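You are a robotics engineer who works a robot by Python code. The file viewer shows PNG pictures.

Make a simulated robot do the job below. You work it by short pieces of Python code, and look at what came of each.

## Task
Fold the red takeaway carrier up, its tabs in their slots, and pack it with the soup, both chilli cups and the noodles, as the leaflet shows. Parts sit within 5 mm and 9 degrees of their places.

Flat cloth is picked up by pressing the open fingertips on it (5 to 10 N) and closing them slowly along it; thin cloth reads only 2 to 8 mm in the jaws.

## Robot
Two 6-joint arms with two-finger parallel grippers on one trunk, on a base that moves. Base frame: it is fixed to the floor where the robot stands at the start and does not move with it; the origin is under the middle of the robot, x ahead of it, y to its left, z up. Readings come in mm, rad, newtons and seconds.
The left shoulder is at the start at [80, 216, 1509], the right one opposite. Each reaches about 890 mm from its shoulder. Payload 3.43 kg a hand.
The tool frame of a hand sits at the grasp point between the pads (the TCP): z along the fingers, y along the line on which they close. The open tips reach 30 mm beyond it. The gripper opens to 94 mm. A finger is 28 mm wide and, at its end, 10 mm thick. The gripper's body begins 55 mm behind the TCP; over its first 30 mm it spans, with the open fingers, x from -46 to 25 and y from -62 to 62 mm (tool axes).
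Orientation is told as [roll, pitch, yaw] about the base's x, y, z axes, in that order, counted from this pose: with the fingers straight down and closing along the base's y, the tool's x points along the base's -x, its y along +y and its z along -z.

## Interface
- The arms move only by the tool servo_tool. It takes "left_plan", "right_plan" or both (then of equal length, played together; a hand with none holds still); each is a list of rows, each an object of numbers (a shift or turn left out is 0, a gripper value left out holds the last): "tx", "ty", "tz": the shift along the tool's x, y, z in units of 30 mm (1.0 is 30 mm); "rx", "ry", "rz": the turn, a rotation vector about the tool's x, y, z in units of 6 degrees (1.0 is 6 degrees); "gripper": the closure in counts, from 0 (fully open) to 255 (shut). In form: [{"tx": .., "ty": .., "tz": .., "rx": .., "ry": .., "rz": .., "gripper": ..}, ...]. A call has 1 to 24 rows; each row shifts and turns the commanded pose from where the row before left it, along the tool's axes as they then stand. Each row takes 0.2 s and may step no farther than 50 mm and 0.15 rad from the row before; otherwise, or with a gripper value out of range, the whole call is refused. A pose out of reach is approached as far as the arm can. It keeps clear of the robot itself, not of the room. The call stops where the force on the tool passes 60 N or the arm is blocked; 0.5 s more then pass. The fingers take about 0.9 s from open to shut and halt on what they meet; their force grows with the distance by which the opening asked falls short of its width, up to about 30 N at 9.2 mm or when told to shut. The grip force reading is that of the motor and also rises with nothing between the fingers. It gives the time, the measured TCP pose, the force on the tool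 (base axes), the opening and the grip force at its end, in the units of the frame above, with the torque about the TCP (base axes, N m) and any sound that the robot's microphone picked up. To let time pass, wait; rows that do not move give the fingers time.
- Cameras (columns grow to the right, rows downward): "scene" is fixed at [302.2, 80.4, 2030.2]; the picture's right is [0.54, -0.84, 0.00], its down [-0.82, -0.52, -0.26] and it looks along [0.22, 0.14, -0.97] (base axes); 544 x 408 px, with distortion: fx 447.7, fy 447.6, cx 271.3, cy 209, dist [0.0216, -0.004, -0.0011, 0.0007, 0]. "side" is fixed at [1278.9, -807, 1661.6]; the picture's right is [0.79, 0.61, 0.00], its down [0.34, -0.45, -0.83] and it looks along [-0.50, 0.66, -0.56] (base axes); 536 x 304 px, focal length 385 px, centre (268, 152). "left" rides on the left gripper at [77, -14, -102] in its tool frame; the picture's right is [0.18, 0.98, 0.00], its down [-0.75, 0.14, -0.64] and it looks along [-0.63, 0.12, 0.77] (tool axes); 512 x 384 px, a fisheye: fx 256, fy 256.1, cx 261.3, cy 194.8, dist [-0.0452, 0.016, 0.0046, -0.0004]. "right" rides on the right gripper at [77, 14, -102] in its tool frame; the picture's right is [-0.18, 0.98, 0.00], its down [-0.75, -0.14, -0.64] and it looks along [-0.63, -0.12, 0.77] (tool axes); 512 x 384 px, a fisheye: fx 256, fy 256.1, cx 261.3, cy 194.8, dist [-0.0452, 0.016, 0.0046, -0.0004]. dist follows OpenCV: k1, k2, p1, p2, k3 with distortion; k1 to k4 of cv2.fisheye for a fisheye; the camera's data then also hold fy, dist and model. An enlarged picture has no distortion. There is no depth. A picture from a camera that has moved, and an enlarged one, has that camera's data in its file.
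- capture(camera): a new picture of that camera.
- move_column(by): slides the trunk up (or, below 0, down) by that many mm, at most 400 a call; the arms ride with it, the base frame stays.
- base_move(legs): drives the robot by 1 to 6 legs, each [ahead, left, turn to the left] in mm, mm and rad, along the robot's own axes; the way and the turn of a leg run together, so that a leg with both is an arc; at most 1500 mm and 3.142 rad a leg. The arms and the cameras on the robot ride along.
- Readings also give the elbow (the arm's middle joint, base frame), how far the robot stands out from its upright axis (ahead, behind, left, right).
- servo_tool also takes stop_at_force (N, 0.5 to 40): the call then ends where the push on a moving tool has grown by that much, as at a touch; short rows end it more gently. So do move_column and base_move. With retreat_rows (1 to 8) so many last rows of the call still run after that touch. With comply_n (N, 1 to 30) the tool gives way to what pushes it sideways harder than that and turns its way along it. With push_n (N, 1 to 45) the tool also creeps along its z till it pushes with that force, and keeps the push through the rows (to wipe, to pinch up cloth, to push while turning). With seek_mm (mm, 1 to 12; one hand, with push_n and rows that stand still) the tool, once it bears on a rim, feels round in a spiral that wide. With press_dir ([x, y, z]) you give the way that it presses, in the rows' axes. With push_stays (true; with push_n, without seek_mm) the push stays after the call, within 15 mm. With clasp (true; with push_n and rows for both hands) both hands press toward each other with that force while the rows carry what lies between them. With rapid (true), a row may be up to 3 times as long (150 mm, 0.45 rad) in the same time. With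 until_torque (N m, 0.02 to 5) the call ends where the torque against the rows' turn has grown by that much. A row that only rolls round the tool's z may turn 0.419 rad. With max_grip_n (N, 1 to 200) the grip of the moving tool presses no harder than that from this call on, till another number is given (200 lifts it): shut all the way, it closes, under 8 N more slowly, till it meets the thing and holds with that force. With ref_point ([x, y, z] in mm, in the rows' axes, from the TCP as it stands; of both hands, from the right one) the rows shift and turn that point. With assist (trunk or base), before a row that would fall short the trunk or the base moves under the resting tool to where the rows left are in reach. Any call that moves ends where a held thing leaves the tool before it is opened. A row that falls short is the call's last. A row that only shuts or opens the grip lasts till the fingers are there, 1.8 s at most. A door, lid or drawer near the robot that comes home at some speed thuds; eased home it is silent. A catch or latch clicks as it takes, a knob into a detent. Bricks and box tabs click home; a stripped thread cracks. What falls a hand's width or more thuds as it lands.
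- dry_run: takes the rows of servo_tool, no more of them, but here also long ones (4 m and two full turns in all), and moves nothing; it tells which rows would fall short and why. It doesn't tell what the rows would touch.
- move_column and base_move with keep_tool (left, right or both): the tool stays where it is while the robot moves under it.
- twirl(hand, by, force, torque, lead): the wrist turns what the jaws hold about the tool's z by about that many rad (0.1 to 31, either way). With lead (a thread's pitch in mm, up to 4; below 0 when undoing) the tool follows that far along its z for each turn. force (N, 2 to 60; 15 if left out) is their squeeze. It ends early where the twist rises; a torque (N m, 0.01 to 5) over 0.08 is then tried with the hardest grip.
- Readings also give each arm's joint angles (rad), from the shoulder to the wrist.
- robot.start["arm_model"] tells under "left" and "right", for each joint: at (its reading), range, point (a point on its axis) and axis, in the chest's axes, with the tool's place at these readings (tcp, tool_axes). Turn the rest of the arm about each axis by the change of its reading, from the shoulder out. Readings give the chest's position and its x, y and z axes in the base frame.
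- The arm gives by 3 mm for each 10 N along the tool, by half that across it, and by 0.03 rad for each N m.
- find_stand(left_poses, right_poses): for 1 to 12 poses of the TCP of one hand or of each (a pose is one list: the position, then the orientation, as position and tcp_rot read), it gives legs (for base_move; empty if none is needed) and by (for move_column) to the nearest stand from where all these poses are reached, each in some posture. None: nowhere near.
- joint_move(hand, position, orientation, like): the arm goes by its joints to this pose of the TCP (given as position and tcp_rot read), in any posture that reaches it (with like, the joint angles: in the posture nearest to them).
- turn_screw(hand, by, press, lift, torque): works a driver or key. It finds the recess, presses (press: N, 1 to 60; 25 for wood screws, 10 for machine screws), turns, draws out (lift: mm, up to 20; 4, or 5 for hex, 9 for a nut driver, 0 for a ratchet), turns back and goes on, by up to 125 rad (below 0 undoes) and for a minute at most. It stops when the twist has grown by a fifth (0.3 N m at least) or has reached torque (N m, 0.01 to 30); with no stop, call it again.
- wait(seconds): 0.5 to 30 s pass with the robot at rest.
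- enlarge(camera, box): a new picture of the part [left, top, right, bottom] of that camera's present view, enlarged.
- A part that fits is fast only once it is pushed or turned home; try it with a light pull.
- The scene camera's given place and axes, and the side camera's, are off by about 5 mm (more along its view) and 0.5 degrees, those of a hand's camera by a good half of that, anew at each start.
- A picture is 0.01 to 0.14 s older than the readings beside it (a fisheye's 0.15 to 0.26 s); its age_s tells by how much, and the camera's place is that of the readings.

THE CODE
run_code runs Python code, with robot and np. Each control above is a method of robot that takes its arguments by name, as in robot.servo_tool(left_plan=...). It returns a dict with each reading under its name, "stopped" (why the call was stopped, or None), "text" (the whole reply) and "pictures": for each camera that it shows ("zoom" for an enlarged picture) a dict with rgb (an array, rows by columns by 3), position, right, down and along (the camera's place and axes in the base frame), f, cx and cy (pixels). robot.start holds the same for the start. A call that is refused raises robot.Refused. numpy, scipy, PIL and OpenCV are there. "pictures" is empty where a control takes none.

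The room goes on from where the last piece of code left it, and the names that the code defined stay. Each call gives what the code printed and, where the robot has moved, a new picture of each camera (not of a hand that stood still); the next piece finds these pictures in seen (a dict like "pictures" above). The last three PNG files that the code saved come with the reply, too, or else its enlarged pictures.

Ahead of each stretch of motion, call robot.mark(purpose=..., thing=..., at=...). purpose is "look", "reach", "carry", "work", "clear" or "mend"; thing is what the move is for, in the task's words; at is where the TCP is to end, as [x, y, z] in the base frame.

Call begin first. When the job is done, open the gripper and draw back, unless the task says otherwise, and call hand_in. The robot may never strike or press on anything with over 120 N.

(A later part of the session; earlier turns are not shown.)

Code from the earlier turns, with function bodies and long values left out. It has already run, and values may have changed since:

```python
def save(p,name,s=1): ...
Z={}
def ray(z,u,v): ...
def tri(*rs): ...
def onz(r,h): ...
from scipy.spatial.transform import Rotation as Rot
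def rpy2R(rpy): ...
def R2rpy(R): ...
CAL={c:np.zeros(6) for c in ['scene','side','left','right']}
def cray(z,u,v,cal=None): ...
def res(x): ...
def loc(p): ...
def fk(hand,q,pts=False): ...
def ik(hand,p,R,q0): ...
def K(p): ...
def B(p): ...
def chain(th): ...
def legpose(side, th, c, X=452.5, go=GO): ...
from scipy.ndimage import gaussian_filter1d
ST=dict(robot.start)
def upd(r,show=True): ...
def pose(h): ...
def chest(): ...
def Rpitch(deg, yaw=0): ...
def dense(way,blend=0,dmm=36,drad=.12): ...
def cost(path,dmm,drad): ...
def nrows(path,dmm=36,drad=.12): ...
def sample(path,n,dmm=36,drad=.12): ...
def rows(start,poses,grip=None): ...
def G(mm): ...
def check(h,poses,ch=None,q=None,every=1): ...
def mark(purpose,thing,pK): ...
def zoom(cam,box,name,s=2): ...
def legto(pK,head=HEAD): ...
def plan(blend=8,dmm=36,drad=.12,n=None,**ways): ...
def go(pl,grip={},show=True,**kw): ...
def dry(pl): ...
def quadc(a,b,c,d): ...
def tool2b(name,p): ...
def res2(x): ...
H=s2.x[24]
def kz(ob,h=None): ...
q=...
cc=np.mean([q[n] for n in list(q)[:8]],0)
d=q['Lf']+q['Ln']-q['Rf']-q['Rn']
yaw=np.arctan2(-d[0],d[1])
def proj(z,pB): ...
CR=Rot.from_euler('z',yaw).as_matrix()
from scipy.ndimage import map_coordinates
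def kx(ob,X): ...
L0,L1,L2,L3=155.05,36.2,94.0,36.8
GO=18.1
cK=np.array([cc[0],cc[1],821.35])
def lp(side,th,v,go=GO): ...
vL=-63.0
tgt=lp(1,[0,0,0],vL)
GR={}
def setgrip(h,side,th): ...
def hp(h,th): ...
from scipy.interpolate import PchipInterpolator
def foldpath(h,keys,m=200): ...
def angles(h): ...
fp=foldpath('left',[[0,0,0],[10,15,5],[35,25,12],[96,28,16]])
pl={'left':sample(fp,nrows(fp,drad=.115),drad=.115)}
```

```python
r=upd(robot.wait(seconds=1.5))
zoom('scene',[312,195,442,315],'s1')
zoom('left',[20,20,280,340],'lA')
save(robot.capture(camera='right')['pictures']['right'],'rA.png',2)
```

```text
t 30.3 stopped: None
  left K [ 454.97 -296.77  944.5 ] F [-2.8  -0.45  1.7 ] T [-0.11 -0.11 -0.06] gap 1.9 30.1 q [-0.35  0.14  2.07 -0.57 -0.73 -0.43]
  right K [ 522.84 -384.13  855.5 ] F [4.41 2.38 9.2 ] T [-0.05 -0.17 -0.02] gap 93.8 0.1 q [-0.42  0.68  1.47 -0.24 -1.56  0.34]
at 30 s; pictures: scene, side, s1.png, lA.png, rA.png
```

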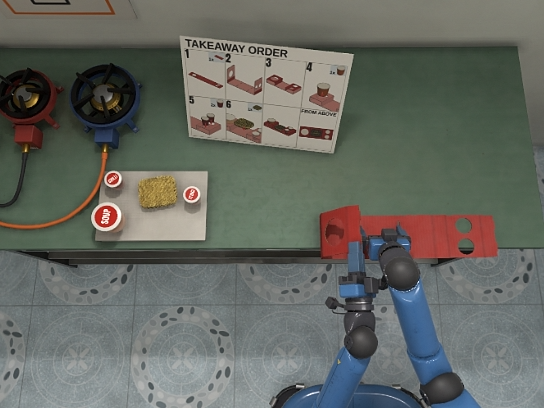

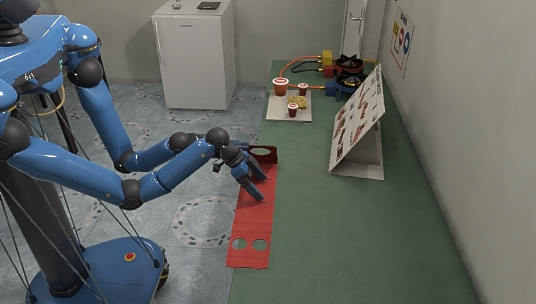

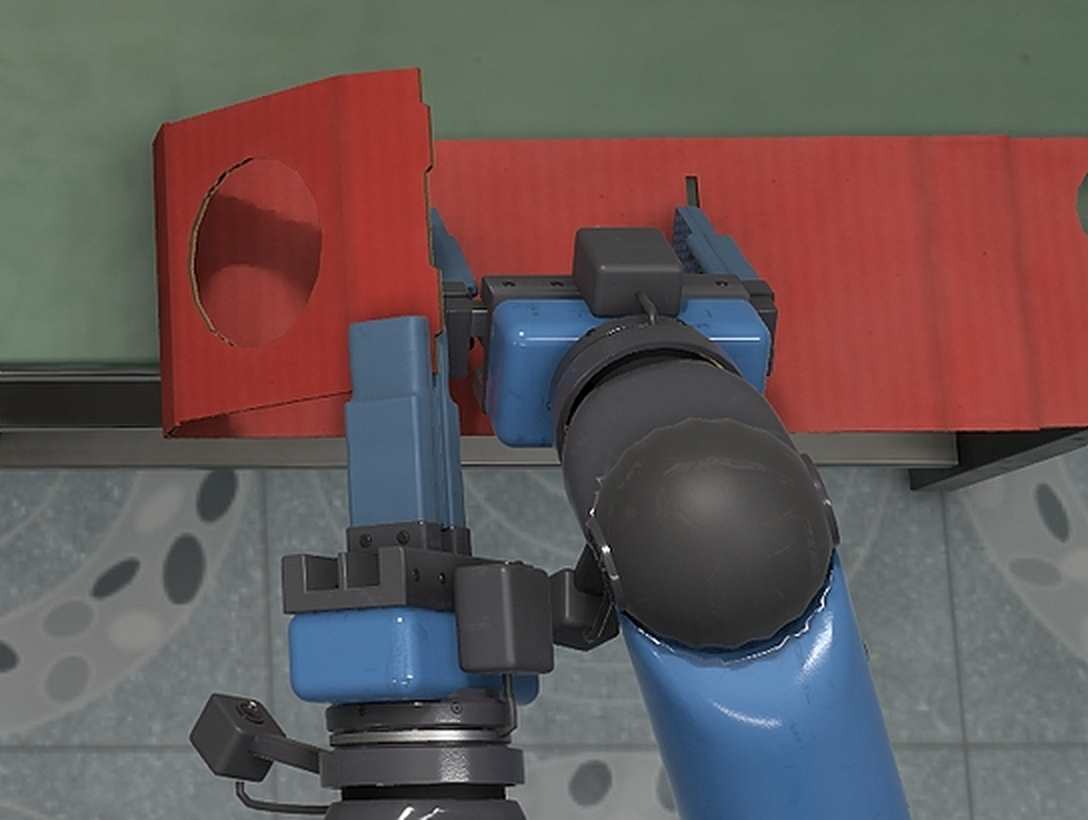

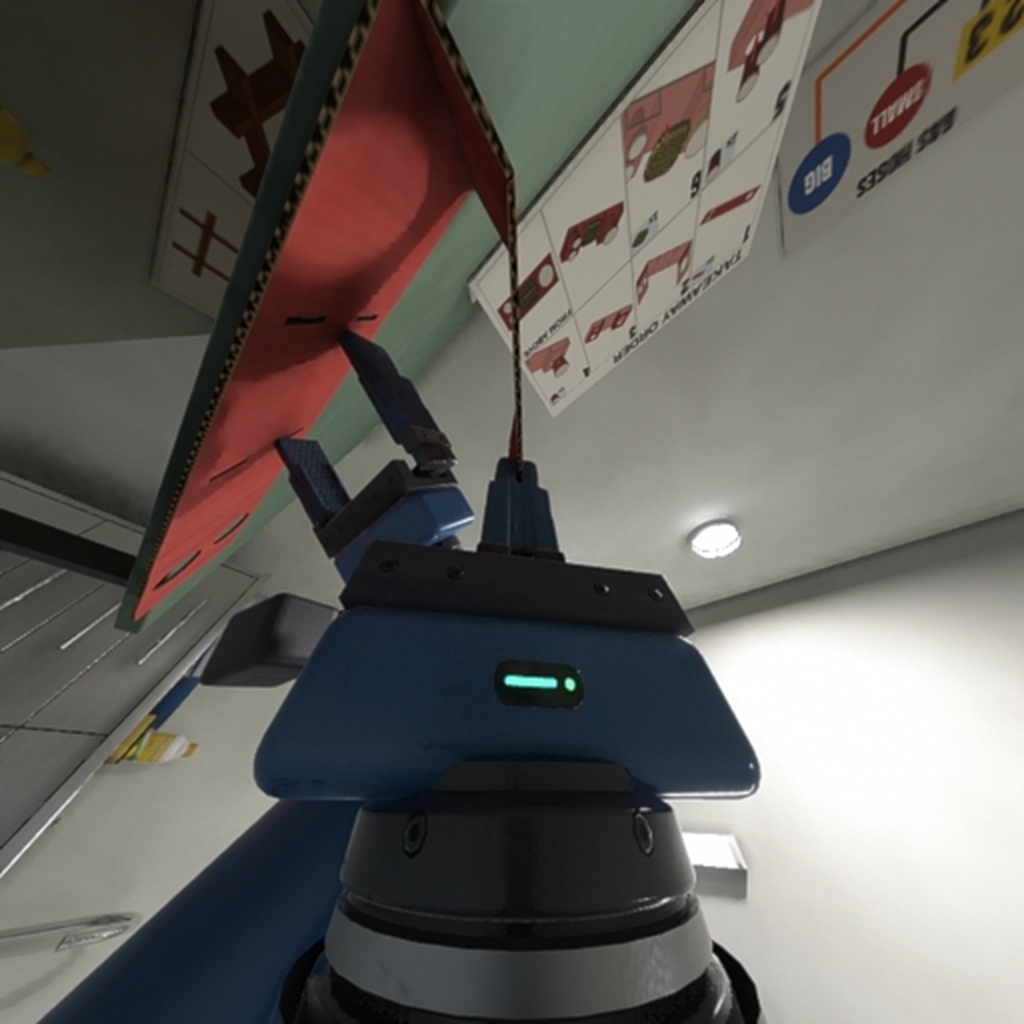

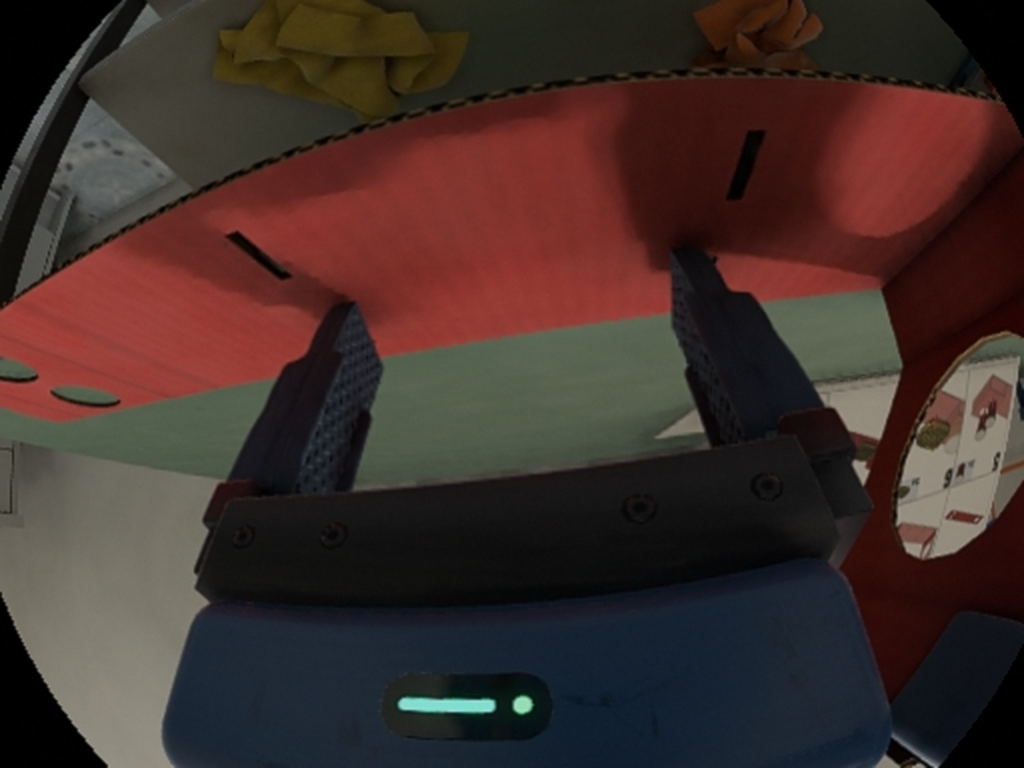

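```python
def slerp(Ra,Rb,t): return Ra@Rot.from_rotvec(t*Rot.from_matrix(Ra.T@Rb).as_rotvec()).as_matrix()
p,R=pose('right'); pre=lp(-1,[0,0,0],-104); print(pre[0])
pl=plan(right=[(p+[-2,-22,12],R),(np.array([490,-490,872.]),slerp(R,pre[1],.25)),(np.array([420,-655,845.]),slerp(R,pre[1],.85)),pre],blend=6)
check('right',pl['right']); dry(pl); print(len(pl['right']))
mark('reach','carrier flap at the chilli end',lp(-1,[0,0,0],-69)[0])
rw=rows(pose('right'),pl['right']); rw[1]['gripper']=G(18)
r=upd(robot.servo_tool(right_plan=rw))
print(pose('right')[0]-pre[0])
zoom('scene',[312,196,402,264],'s2')
zoom('scene',[418,206,508,274],'s3')
zoom('right',[190,0,350,170],'rA')
```

```text
[ 422.21 -686.53  821.35]
right err 0.0 margin 0.42 end [ 0.26 -0.08  1.91  0.84 -0.38  0.77] min [-0.4  -0.08  1.5  -0.22 -1.59  0.32] max [ 0.26  0.67  2.06  0.84 -0.38  0.82] step 0.10811664574849389
every row is in reach
18
t 34.4 stopped: None
  left K [ 457.59 -297.88  944.2 ] F [ 0.2  -0.61 -1.2 ] T [-0.06 -0.03 -0.02] gap 1.9 30.0 q [-0.35  0.15  2.07 -0.57 -0.73 -0.43]
  right K [ 419.47 -686.88  819.  ] F [-0.18  0.83  0.5 ] T [-0.01 -0.03  0.01] gap 18.2 0.1 q [ 0.27 -0.09  1.93  0.8  -0.41  0.8 ]
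   ["right joints allow a turn about the tool's z of: [2.094, -3.84]"]
[-2.74 -0.35 -2.35]
at 34 s; pictures: scene, right, side, s2.png, s3.png, rA.png
```

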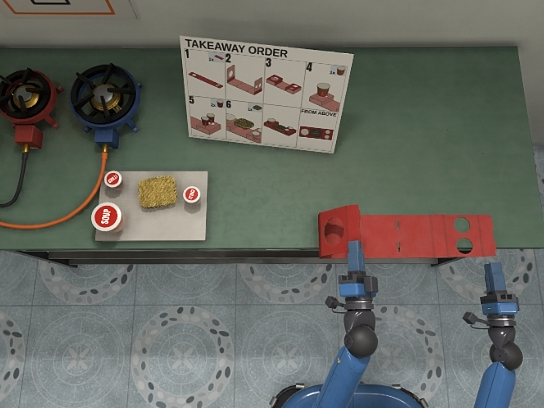

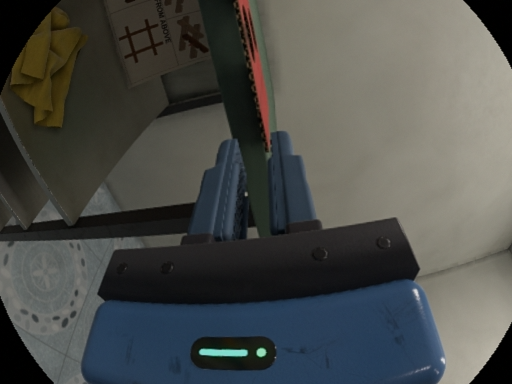

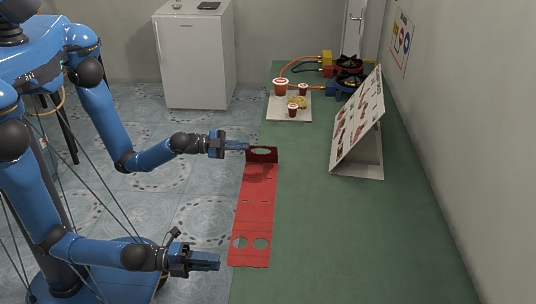

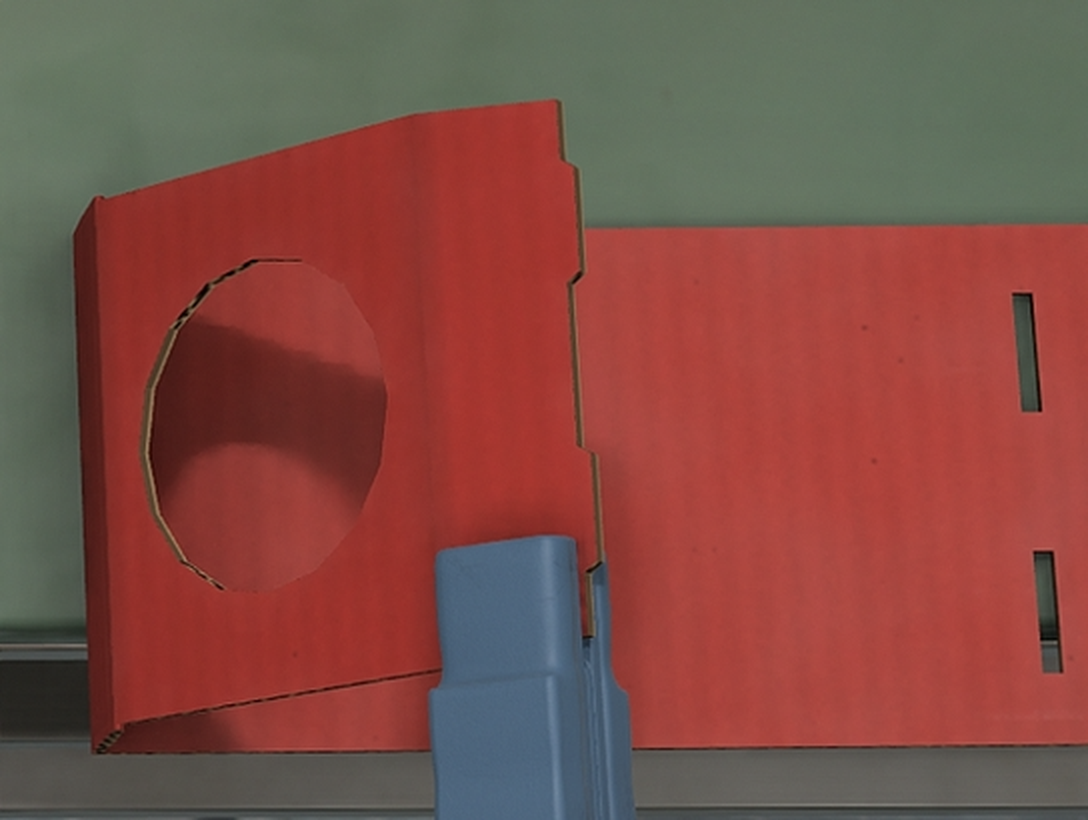

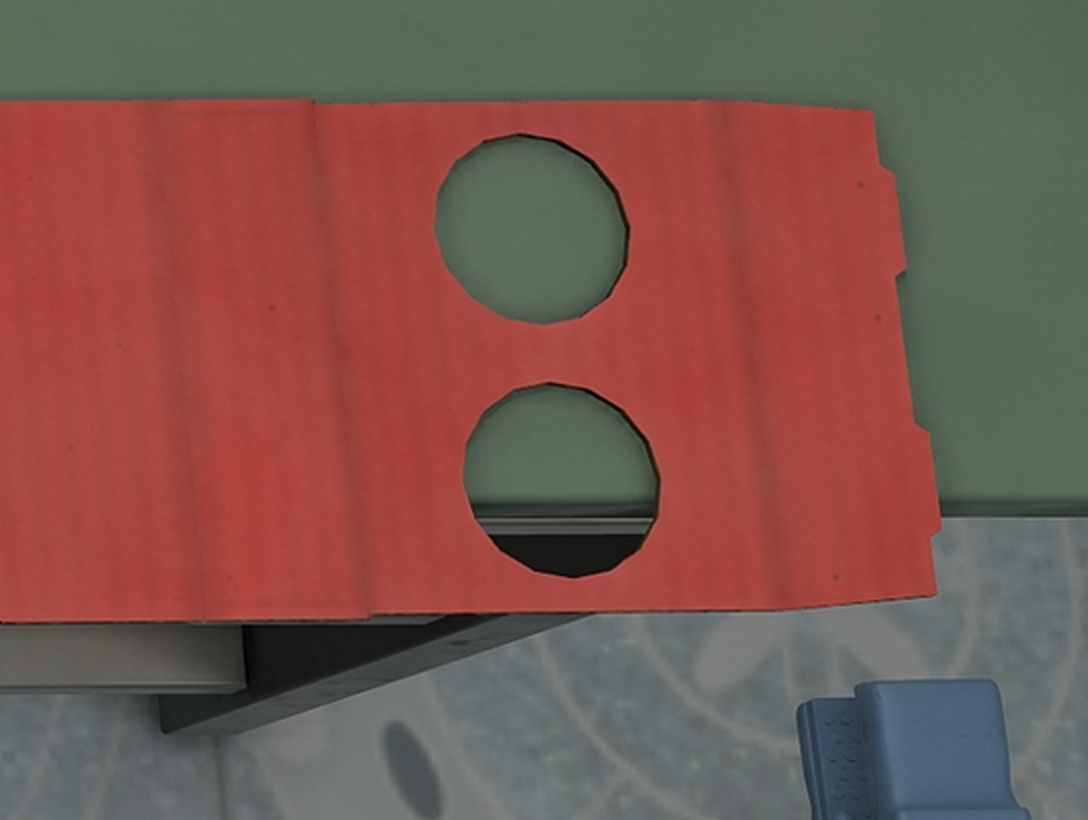

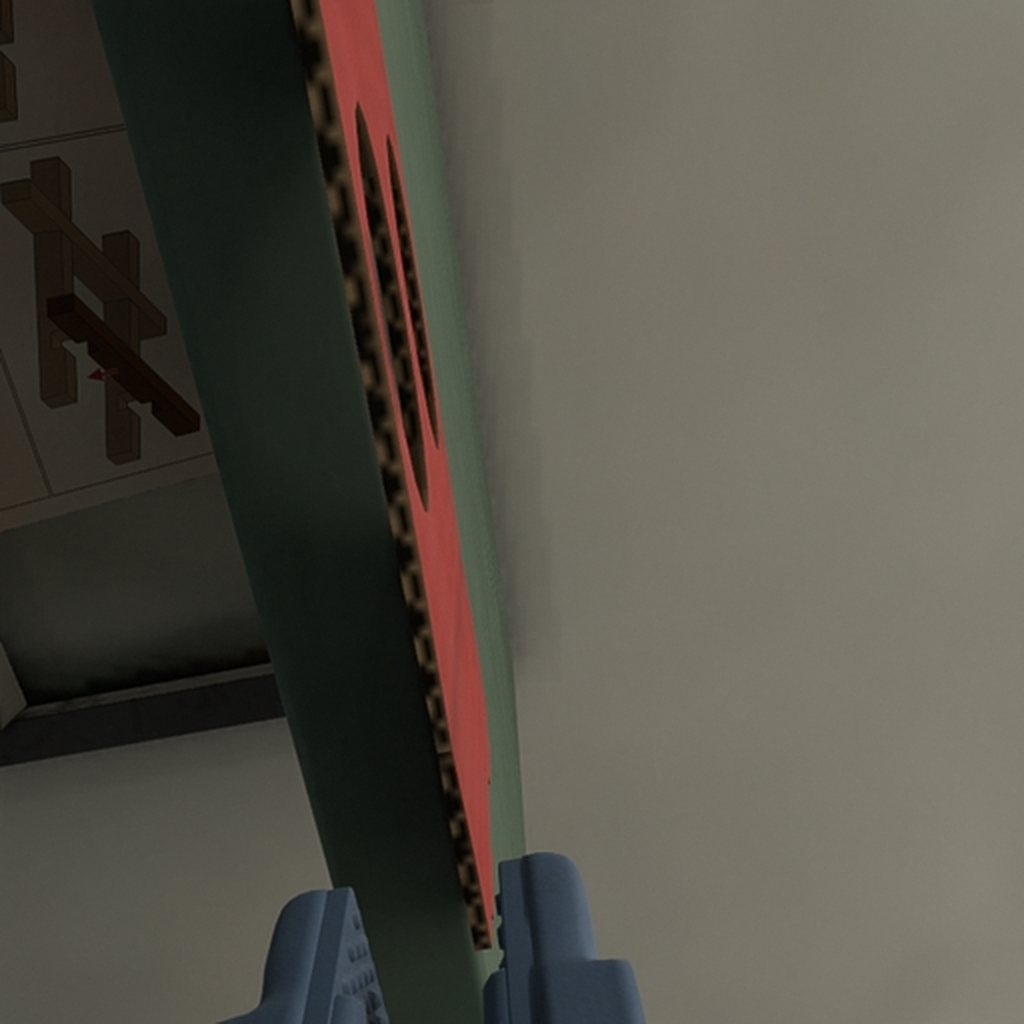

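```python
def fitbase(items):
    A=np.array([m for m,ob in items],float); P=np.array([kz(ob)[:2] for m,ob in items])
    a=A-A.mean(0); b=P-P.mean(0); y=np.arctan2((a[:,0]*b[:,1]-a[:,1]*b[:,0]).sum(),(a*b).sum())
    Rr=Rot.from_euler('z',y).as_matrix(); c=P.mean(0)-Rr[:2,:2]@A.mean(0)
    print('centre',c,'yaw',np.degrees(y),'res',(P-(A@Rr[:2,:2].T+c)).ravel())
    return np.r_[c,821.35],Rr
cK,CR=fitbase([((60,-191.4),('s3',314,99)),((-60,-191.4),('s3',370,618)),((55.9,-318.9),('s3',873,111)),((-55.9,-318.9),('s3',936,595)),((30,-61.1),('s2',1027,352)),((-30,-61.1),('s2',1048,612))])
print(kx(('rA',492,947),(cK+CR@[-55.9,-318.9,0])[0]),cK+CR@[-55.9,-318.9,0]); print(kz(('s3',872,682),836),kz(('s3',998,680),836),kz(('s3',855,684),828))
angles('left')
tgt=lp(-1,[0,0,0],0); tgt=lp(-1,[0,0,0],456.0-tgt[0][0]); print(tgt[0])
mark('reach','carrier flap at the chilli end',tgt[0])
r=go(plan(right=[tgt],dmm=12,blend=0))
zoom('right',[200,70,330,200],'rA')
zoom('scene',[450,220,520,272],'s3')
```

```text
centre [ 522.96 -377.37] yaw 0.46951078054321566 res [-0.06  0.21  0.16  0.05 -0.06 -0.16  0.03  0.11  0.04 -0.08 -0.1  -0.13]
[ 469.67 -698.96  822.08] [ 469.67 -696.72  821.35]
[ 448.42 -673.43  836.  ] [ 448.82 -701.3   836.  ] [ 449.02 -673.46  828.  ]
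left angles [97.87 28.66 13.53] r 126.96 tab tip v,u,z [  1.21  65.91 135.01] axis [57.3   0.24 -0.31]
[ 456.   -681.28  821.35]
t 35.9 stopped: None
  left K [ 457.67 -297.93  944.2 ] F [-0.3  -0.28 -0.3 ] T [-0.06 -0.01 -0.02] gap 1.9 30.1 q [-0.35  0.15  2.07 -0.57 -0.73 -0.43]
  right K [ 456.99 -678.68  820.9 ] F [ 1.27  0.13 -0.4 ] T [-0.02 -0.02  0.01] gap 18.2 0.0 q [ 0.22  0.    1.82  0.78 -0.34  0.83]
   ["right joints allow a turn about the tool's z of: [2.094, -3.84]"]
  miss right [ 0.98  2.6  -0.45] [ 0.18 -0.35  0.15]
at 36 s; pictures: scene, right, side, rA.png, s3.png
```

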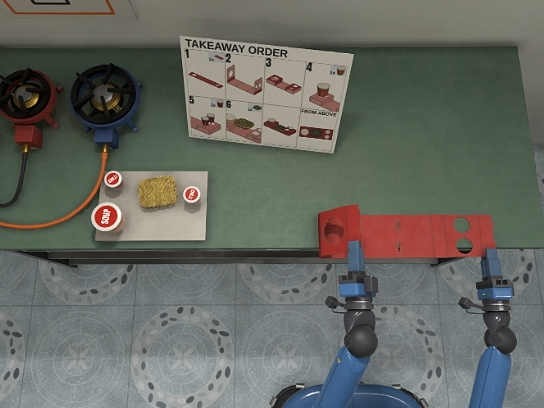

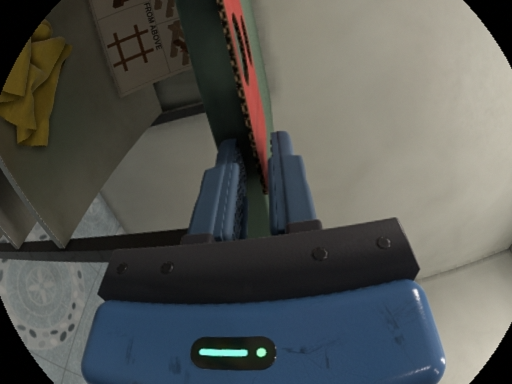

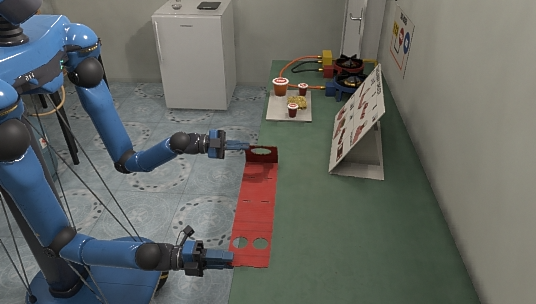

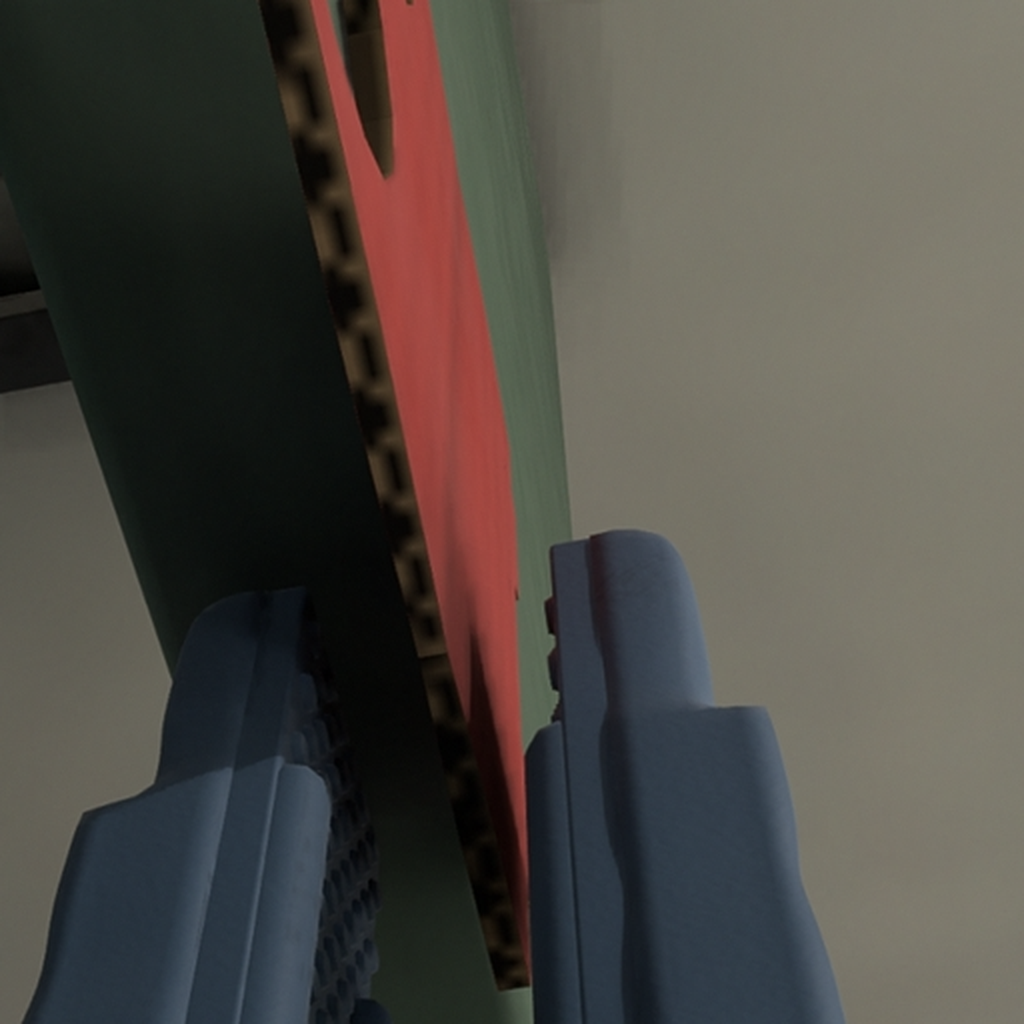

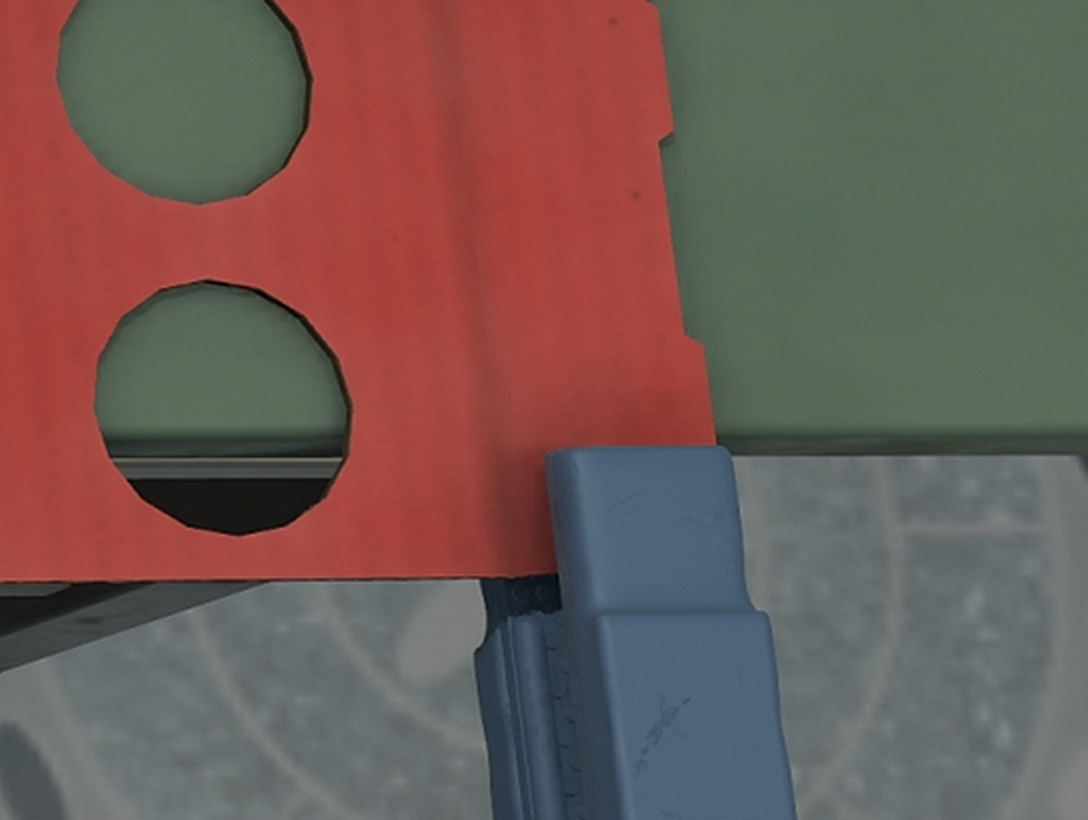

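```python
print(kz(('s3',545,455),830),kz(('s3',731,452),837), kx(('rA',530,986),469.67),kx(('rA',443,654),466.4), cK+CR@[-59,-285.25,0])
p,R=pose('right')
rw=rows((p,R),[(p+[-.3,-1.4,.2],R),(p+[-.5,-2.6,.4],R)],grip=G(10))
r=upd(robot.servo_tool(right_plan=rw))
print(pose('right')[0]-tgt[0])
if abs(pose('right')[0][1]-tgt[0][1])<1.2:
    mark('work','carrier flap at the chilli end',pose('right')[0])
    r=upd(robot.servo_tool(right_plan=[{'gripper':255}]))
    setgrip('right',-1,[0,0,0])
zoom('scene',[450,220,520,272],'s3')
```

```text
[ 486.29 -666.32  830.  ] [ 485.63 -694.71  837.  ] [ 469.67 -698.48  823.65] [ 466.4  -664.21  822.81] [ 466.3  -663.1   821.35]
t 36.8 stopped: None
  left K [ 457.59 -297.88  944.2 ] F [-0.12  0.55 -0.6 ] T [-0.06 -0.06 -0.05] gap 1.9 29.4 q [-0.35  0.15  2.07 -0.57 -0.73 -0.43]
  right K [ 457.49 -683.42  821.7 ] F [-0.27 -0.78 -0.2 ] T [ 0.   -0.01  0.01] gap 10.4 0.1 q [ 0.23  0.01  1.82  0.8  -0.35  0.81]
   ["right joints allow a turn about the tool's z of: [2.094, -3.84]"]
[ 1.49 -2.14  0.35]
at 37 s; pictures: scene, right, side, s3.png
```

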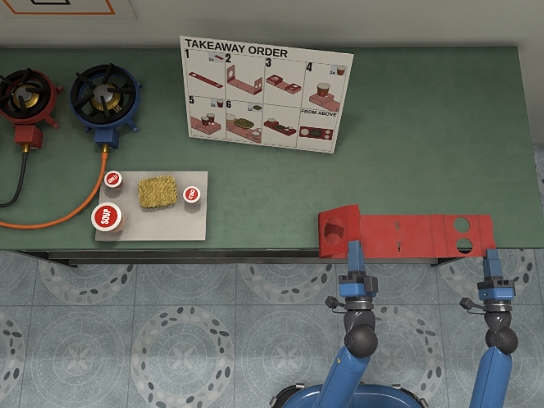

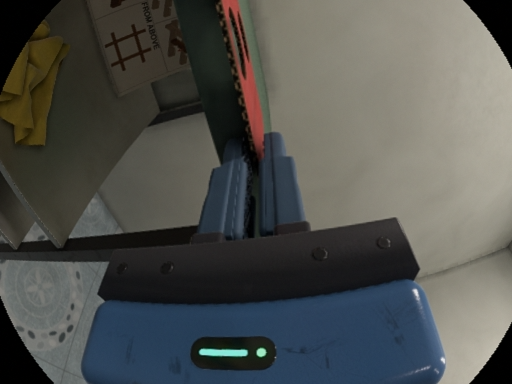

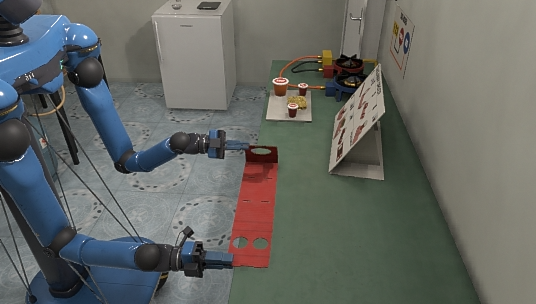

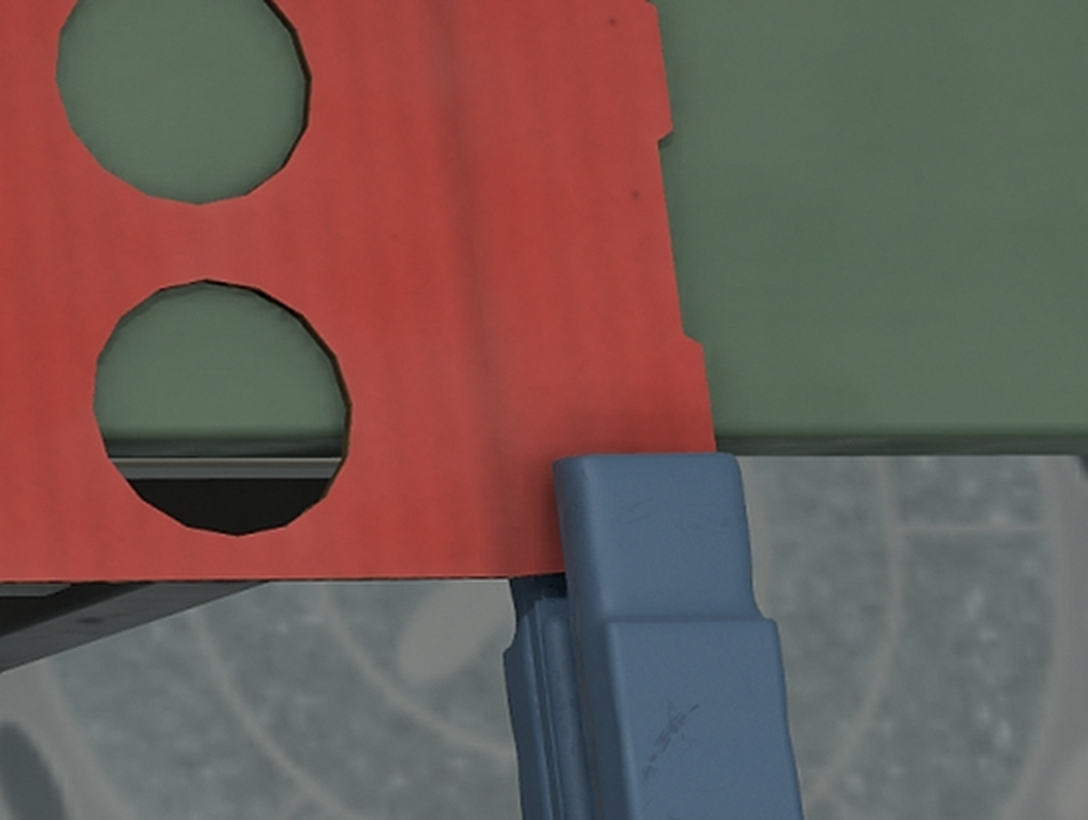

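```python
print(kz(('s3',554,462),827),kz(('s3',739,459),834))
p,R=pose('right')
r=upd(robot.servo_tool(right_plan=rows((p,R),[(p+[0,1.4,0],R)])))
print(pose('right')[0]-tgt[0])
if abs(pose('right')[0][1]-tgt[0][1])<1.4:
    mark('work','carrier flap at the chilli end',pose('right')[0])
    r=upd(robot.servo_tool(right_plan=[{'gripper':255}]))
    setgrip('right',-1,[0,0,0])
zoom('scene',[450,220,520,272],'s3')
```

```text
[ 485.56 -669.15  827.  ] [ 484.91 -697.43  834.  ]
t 37.3 stopped: None
  left K [ 457.59 -297.88  944.2 ] F [-0.99 -0.79 -0.3 ] T [-0.09  0.    0.  ] gap 1.9 30.0 q [-0.35  0.15  2.07 -0.57 -0.73 -0.43]
  right K [ 456.33 -681.72  821.1 ] F [0.3  0.28 0.3 ] T [-0.02 -0.03 -0.03] gap 10.4 0.1 q [ 0.22  0.01  1.82  0.79 -0.35  0.81]
   ["right joints allow a turn about the tool's z of: [2.094, -3.84]"]
[ 0.33 -0.43 -0.25]
t 38.1 stopped: None
  left K [ 457.37 -297.85  944.4 ] F [-1.19 -0.18  0.2 ] T [-0.09 -0.12 -0.06] gap 1.9 29.7 q [-0.35  0.14  2.07 -0.57 -0.73 -0.43]
  right K [ 456.02 -681.64  821.  ] F [0.33 0.14 0.5 ] T [-0.    0.05 -0.05] gap 1.9 29.7 q [ 0.22  0.    1.82  0.79 -0.35  0.82]
   ["right joints allow a turn about the tool's z of: [2.094, -3.84]"]
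right [-18.45  -0.35 -69.42] [-0.36  0.15  0.06]
at 38 s; pictures: scene, right, side, s3.png
```

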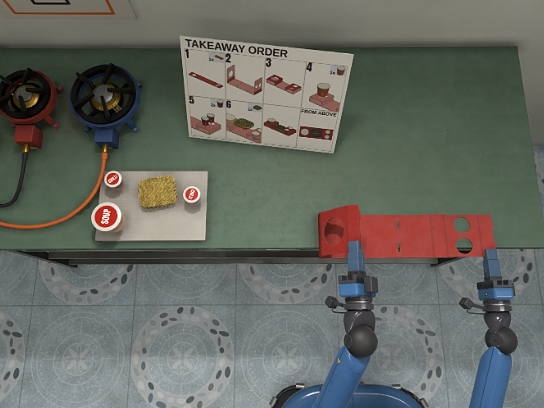

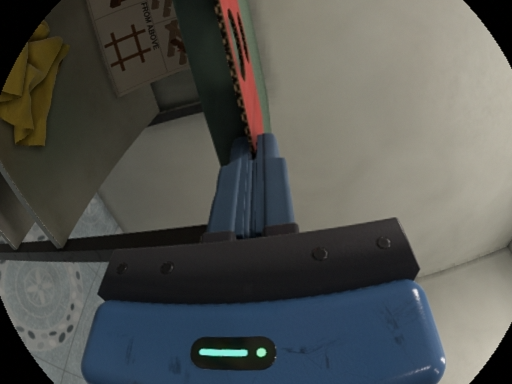

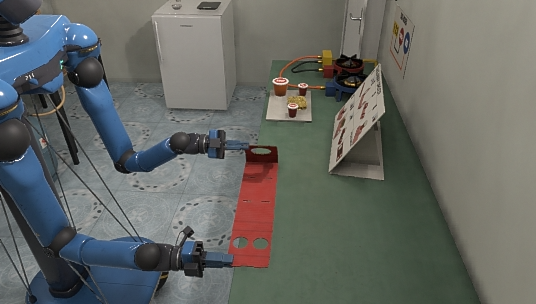

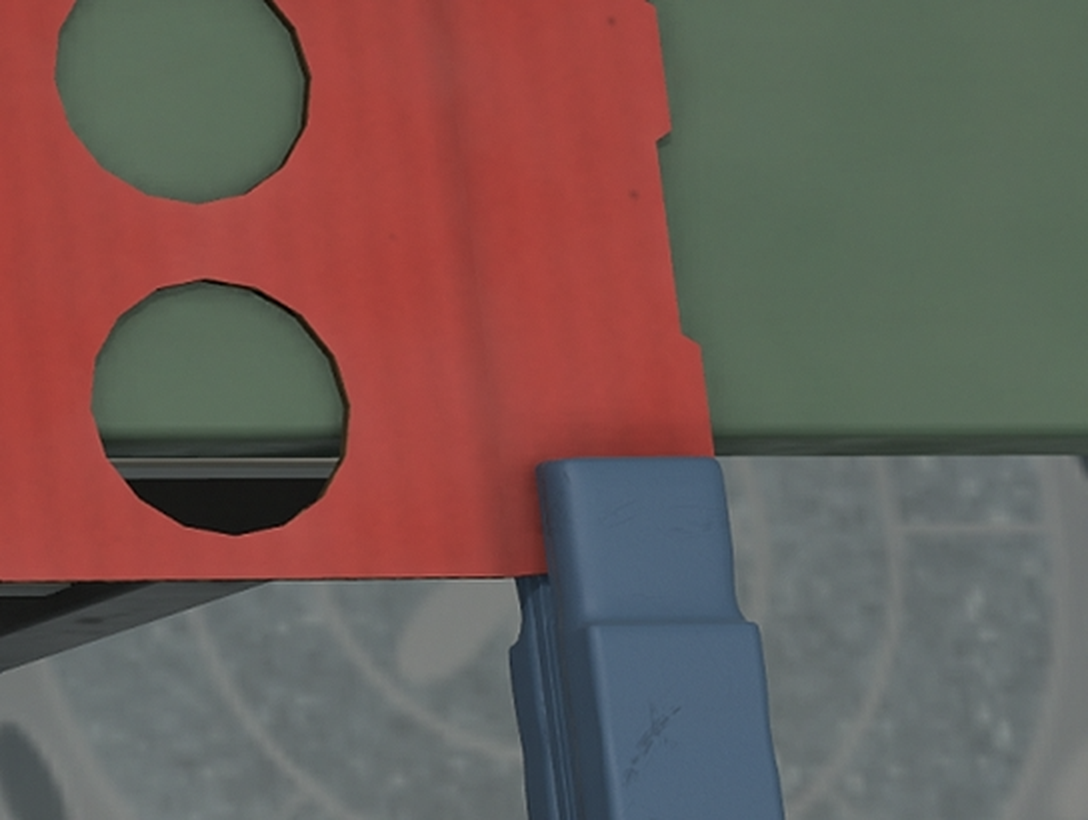

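```python
fp=foldpath('right',[[0,0,0],[8,16,9],[28,35,26],[52,46,38]])
pl={'right':sample(fp,nrows(fp,drad=.115),drad=.115)}
print(len(pl['right'])); check('right',pl['right']); dry(pl)
mark('work','carrier end wall at the chilli end',fp[-1][0])
r=go(pl)
angles('right');angles('left')
zoom('side',[200,130,340,250],'d1')
zoom('scene',[312,185,472,305],'s1')
zoom('left',[20,20,280,340],'lA')
```

```text
23
right err 0.0 margin 0.42 end [-0.21  0.13  2.13 -0.3  -0.72 -0.57] min [-0.21  0.    1.83 -0.3  -0.72 -0.57] max [ 0.22  0.13  2.15  0.76 -0.35  0.8 ] step 0.07364880470736829
every row is in reach
t 43.9 stopped: None
  left K [ 457.45 -297.91  943.8 ] F [-0.92  0.24  0.2 ] T [-0.06 -0.01 -0.01] gap 1.9 29.9 q [-0.35  0.14  2.07 -0.57 -0.73 -0.42]
  right K [ 455.06 -530.54  956.5 ] F [1.79 0.74 0.7 ] T [ 0.07  0.   -0.28] gap 1.9 29.6 q [-0.21  0.13  2.14 -0.29 -0.73 -0.58]
   ["right joints allow a turn about the tool's z of: [3.491, -2.443]"]
  miss right [ 0.29 -1.38  0.47] [ 0.4   0.29 -0.02]
right angles [51.68 45.61 38.3 ] r 122.09 tab tip v,u,z [   0.34 -139.27  147.39] axis [57.3  -0.02 -0.29]
left angles [97.65 29.17 12.95] r 126.84 tab tip v,u,z [  1.    65.78 134.88] axis [57.3   0.1  -0.13]
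at 44 s; pictures: scene, right, side, d1.png, s1.png, lA.png
```

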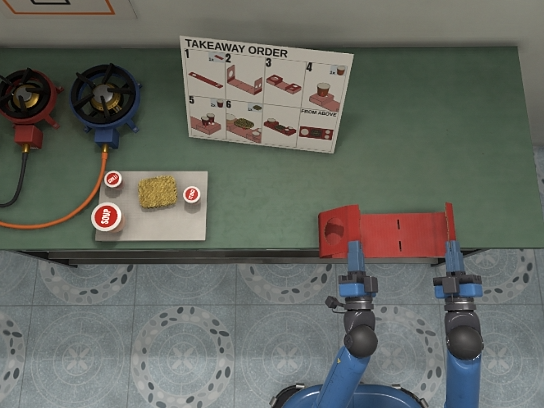

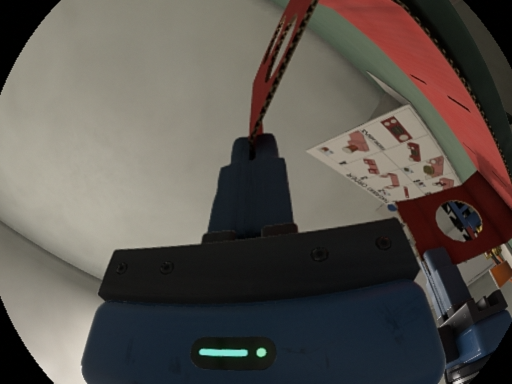

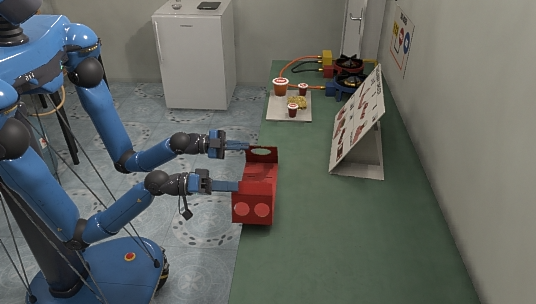

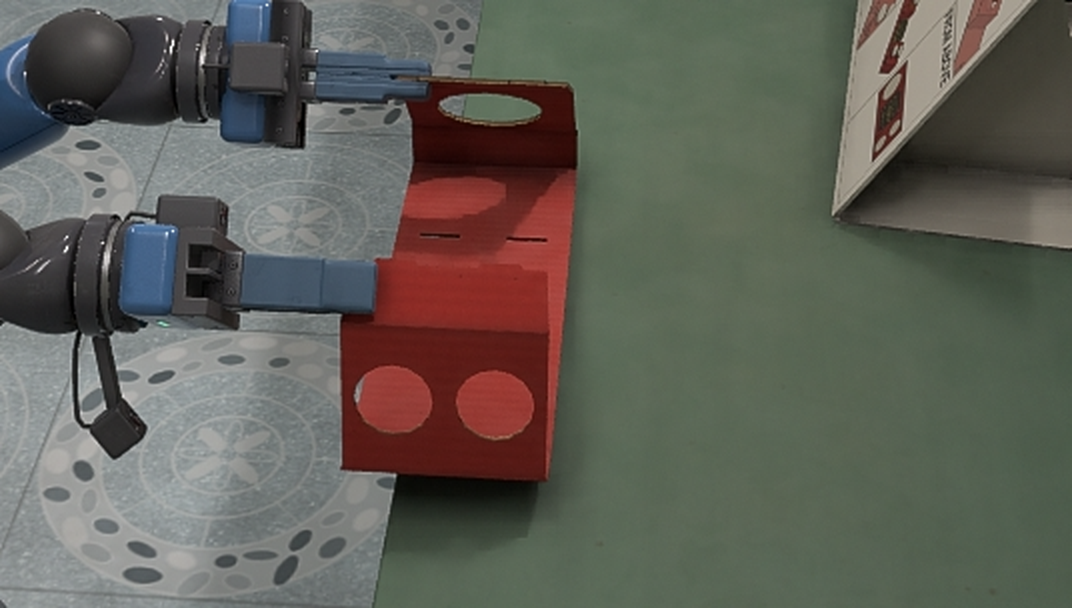

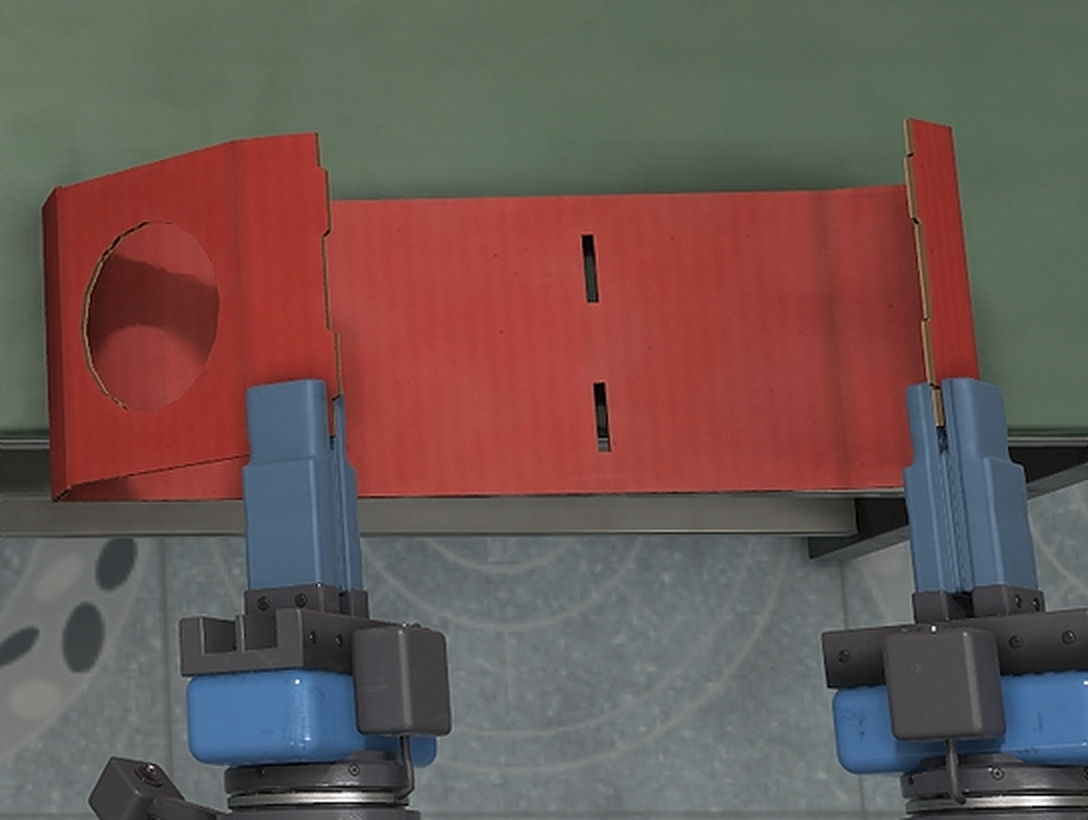

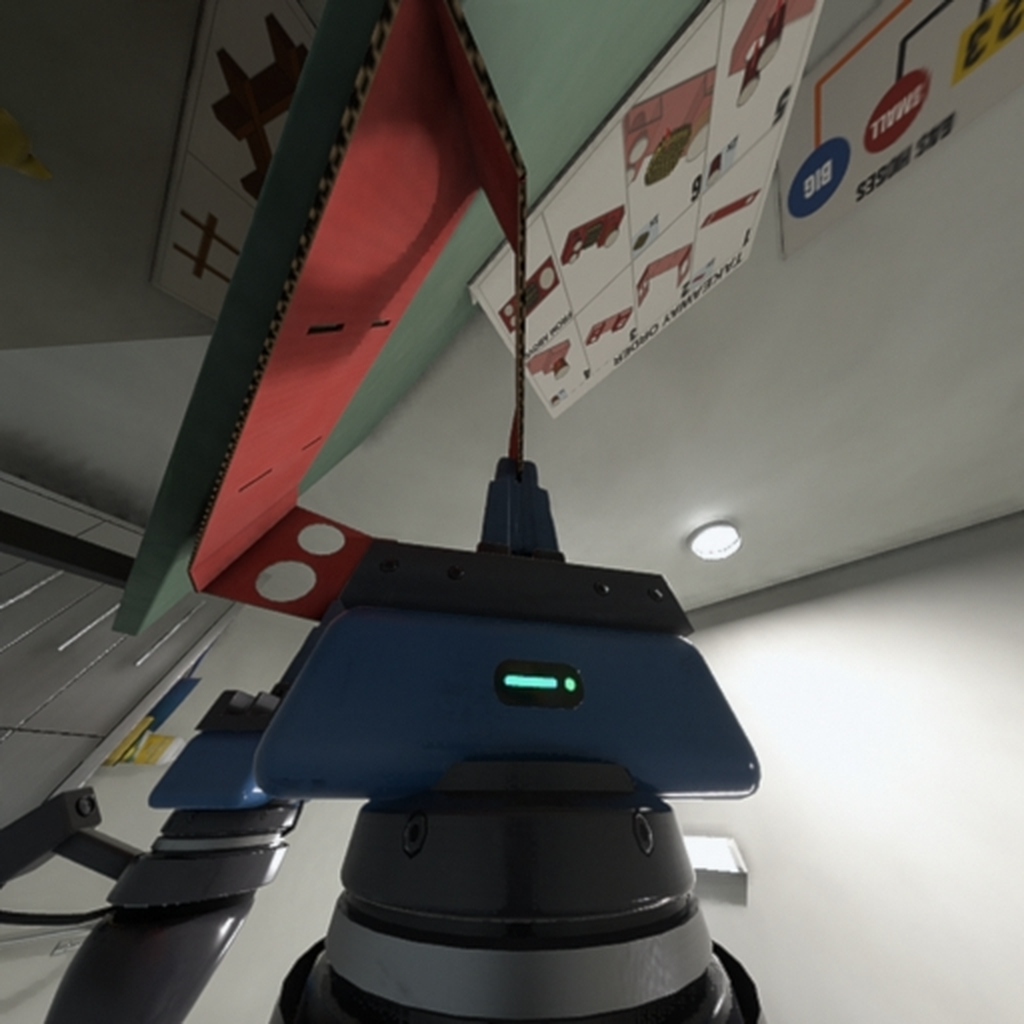

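```python
def cv(ob,v):
    o,d=cray(*ob); o=CR.T@(K(o)-cK); d=CR.T@K(d); return o+d*(v-o[0])/d[0]
zoom('right',[250,0,512,240],'rA')
zoom('left',[20,150,120,270],'lB')
zoom('left',[110,0,300,130],'lC')
print(cv(('lA',196,588),-60),cv(('lA',192,545),-60),cv(('lA',524,170),-60),cv(('lA',480,190),60),cv(('lA',298,507),60))
```

```text
[ -60.   -176.63   26.68] [ -60.   -111.67   12.66] [-60.   153.48  35.  ] [ 60.   152.13   0.53] [  60.   -188.82   31.17]
at 44 s; pictures: rA.png, lB.png, lC.png
```

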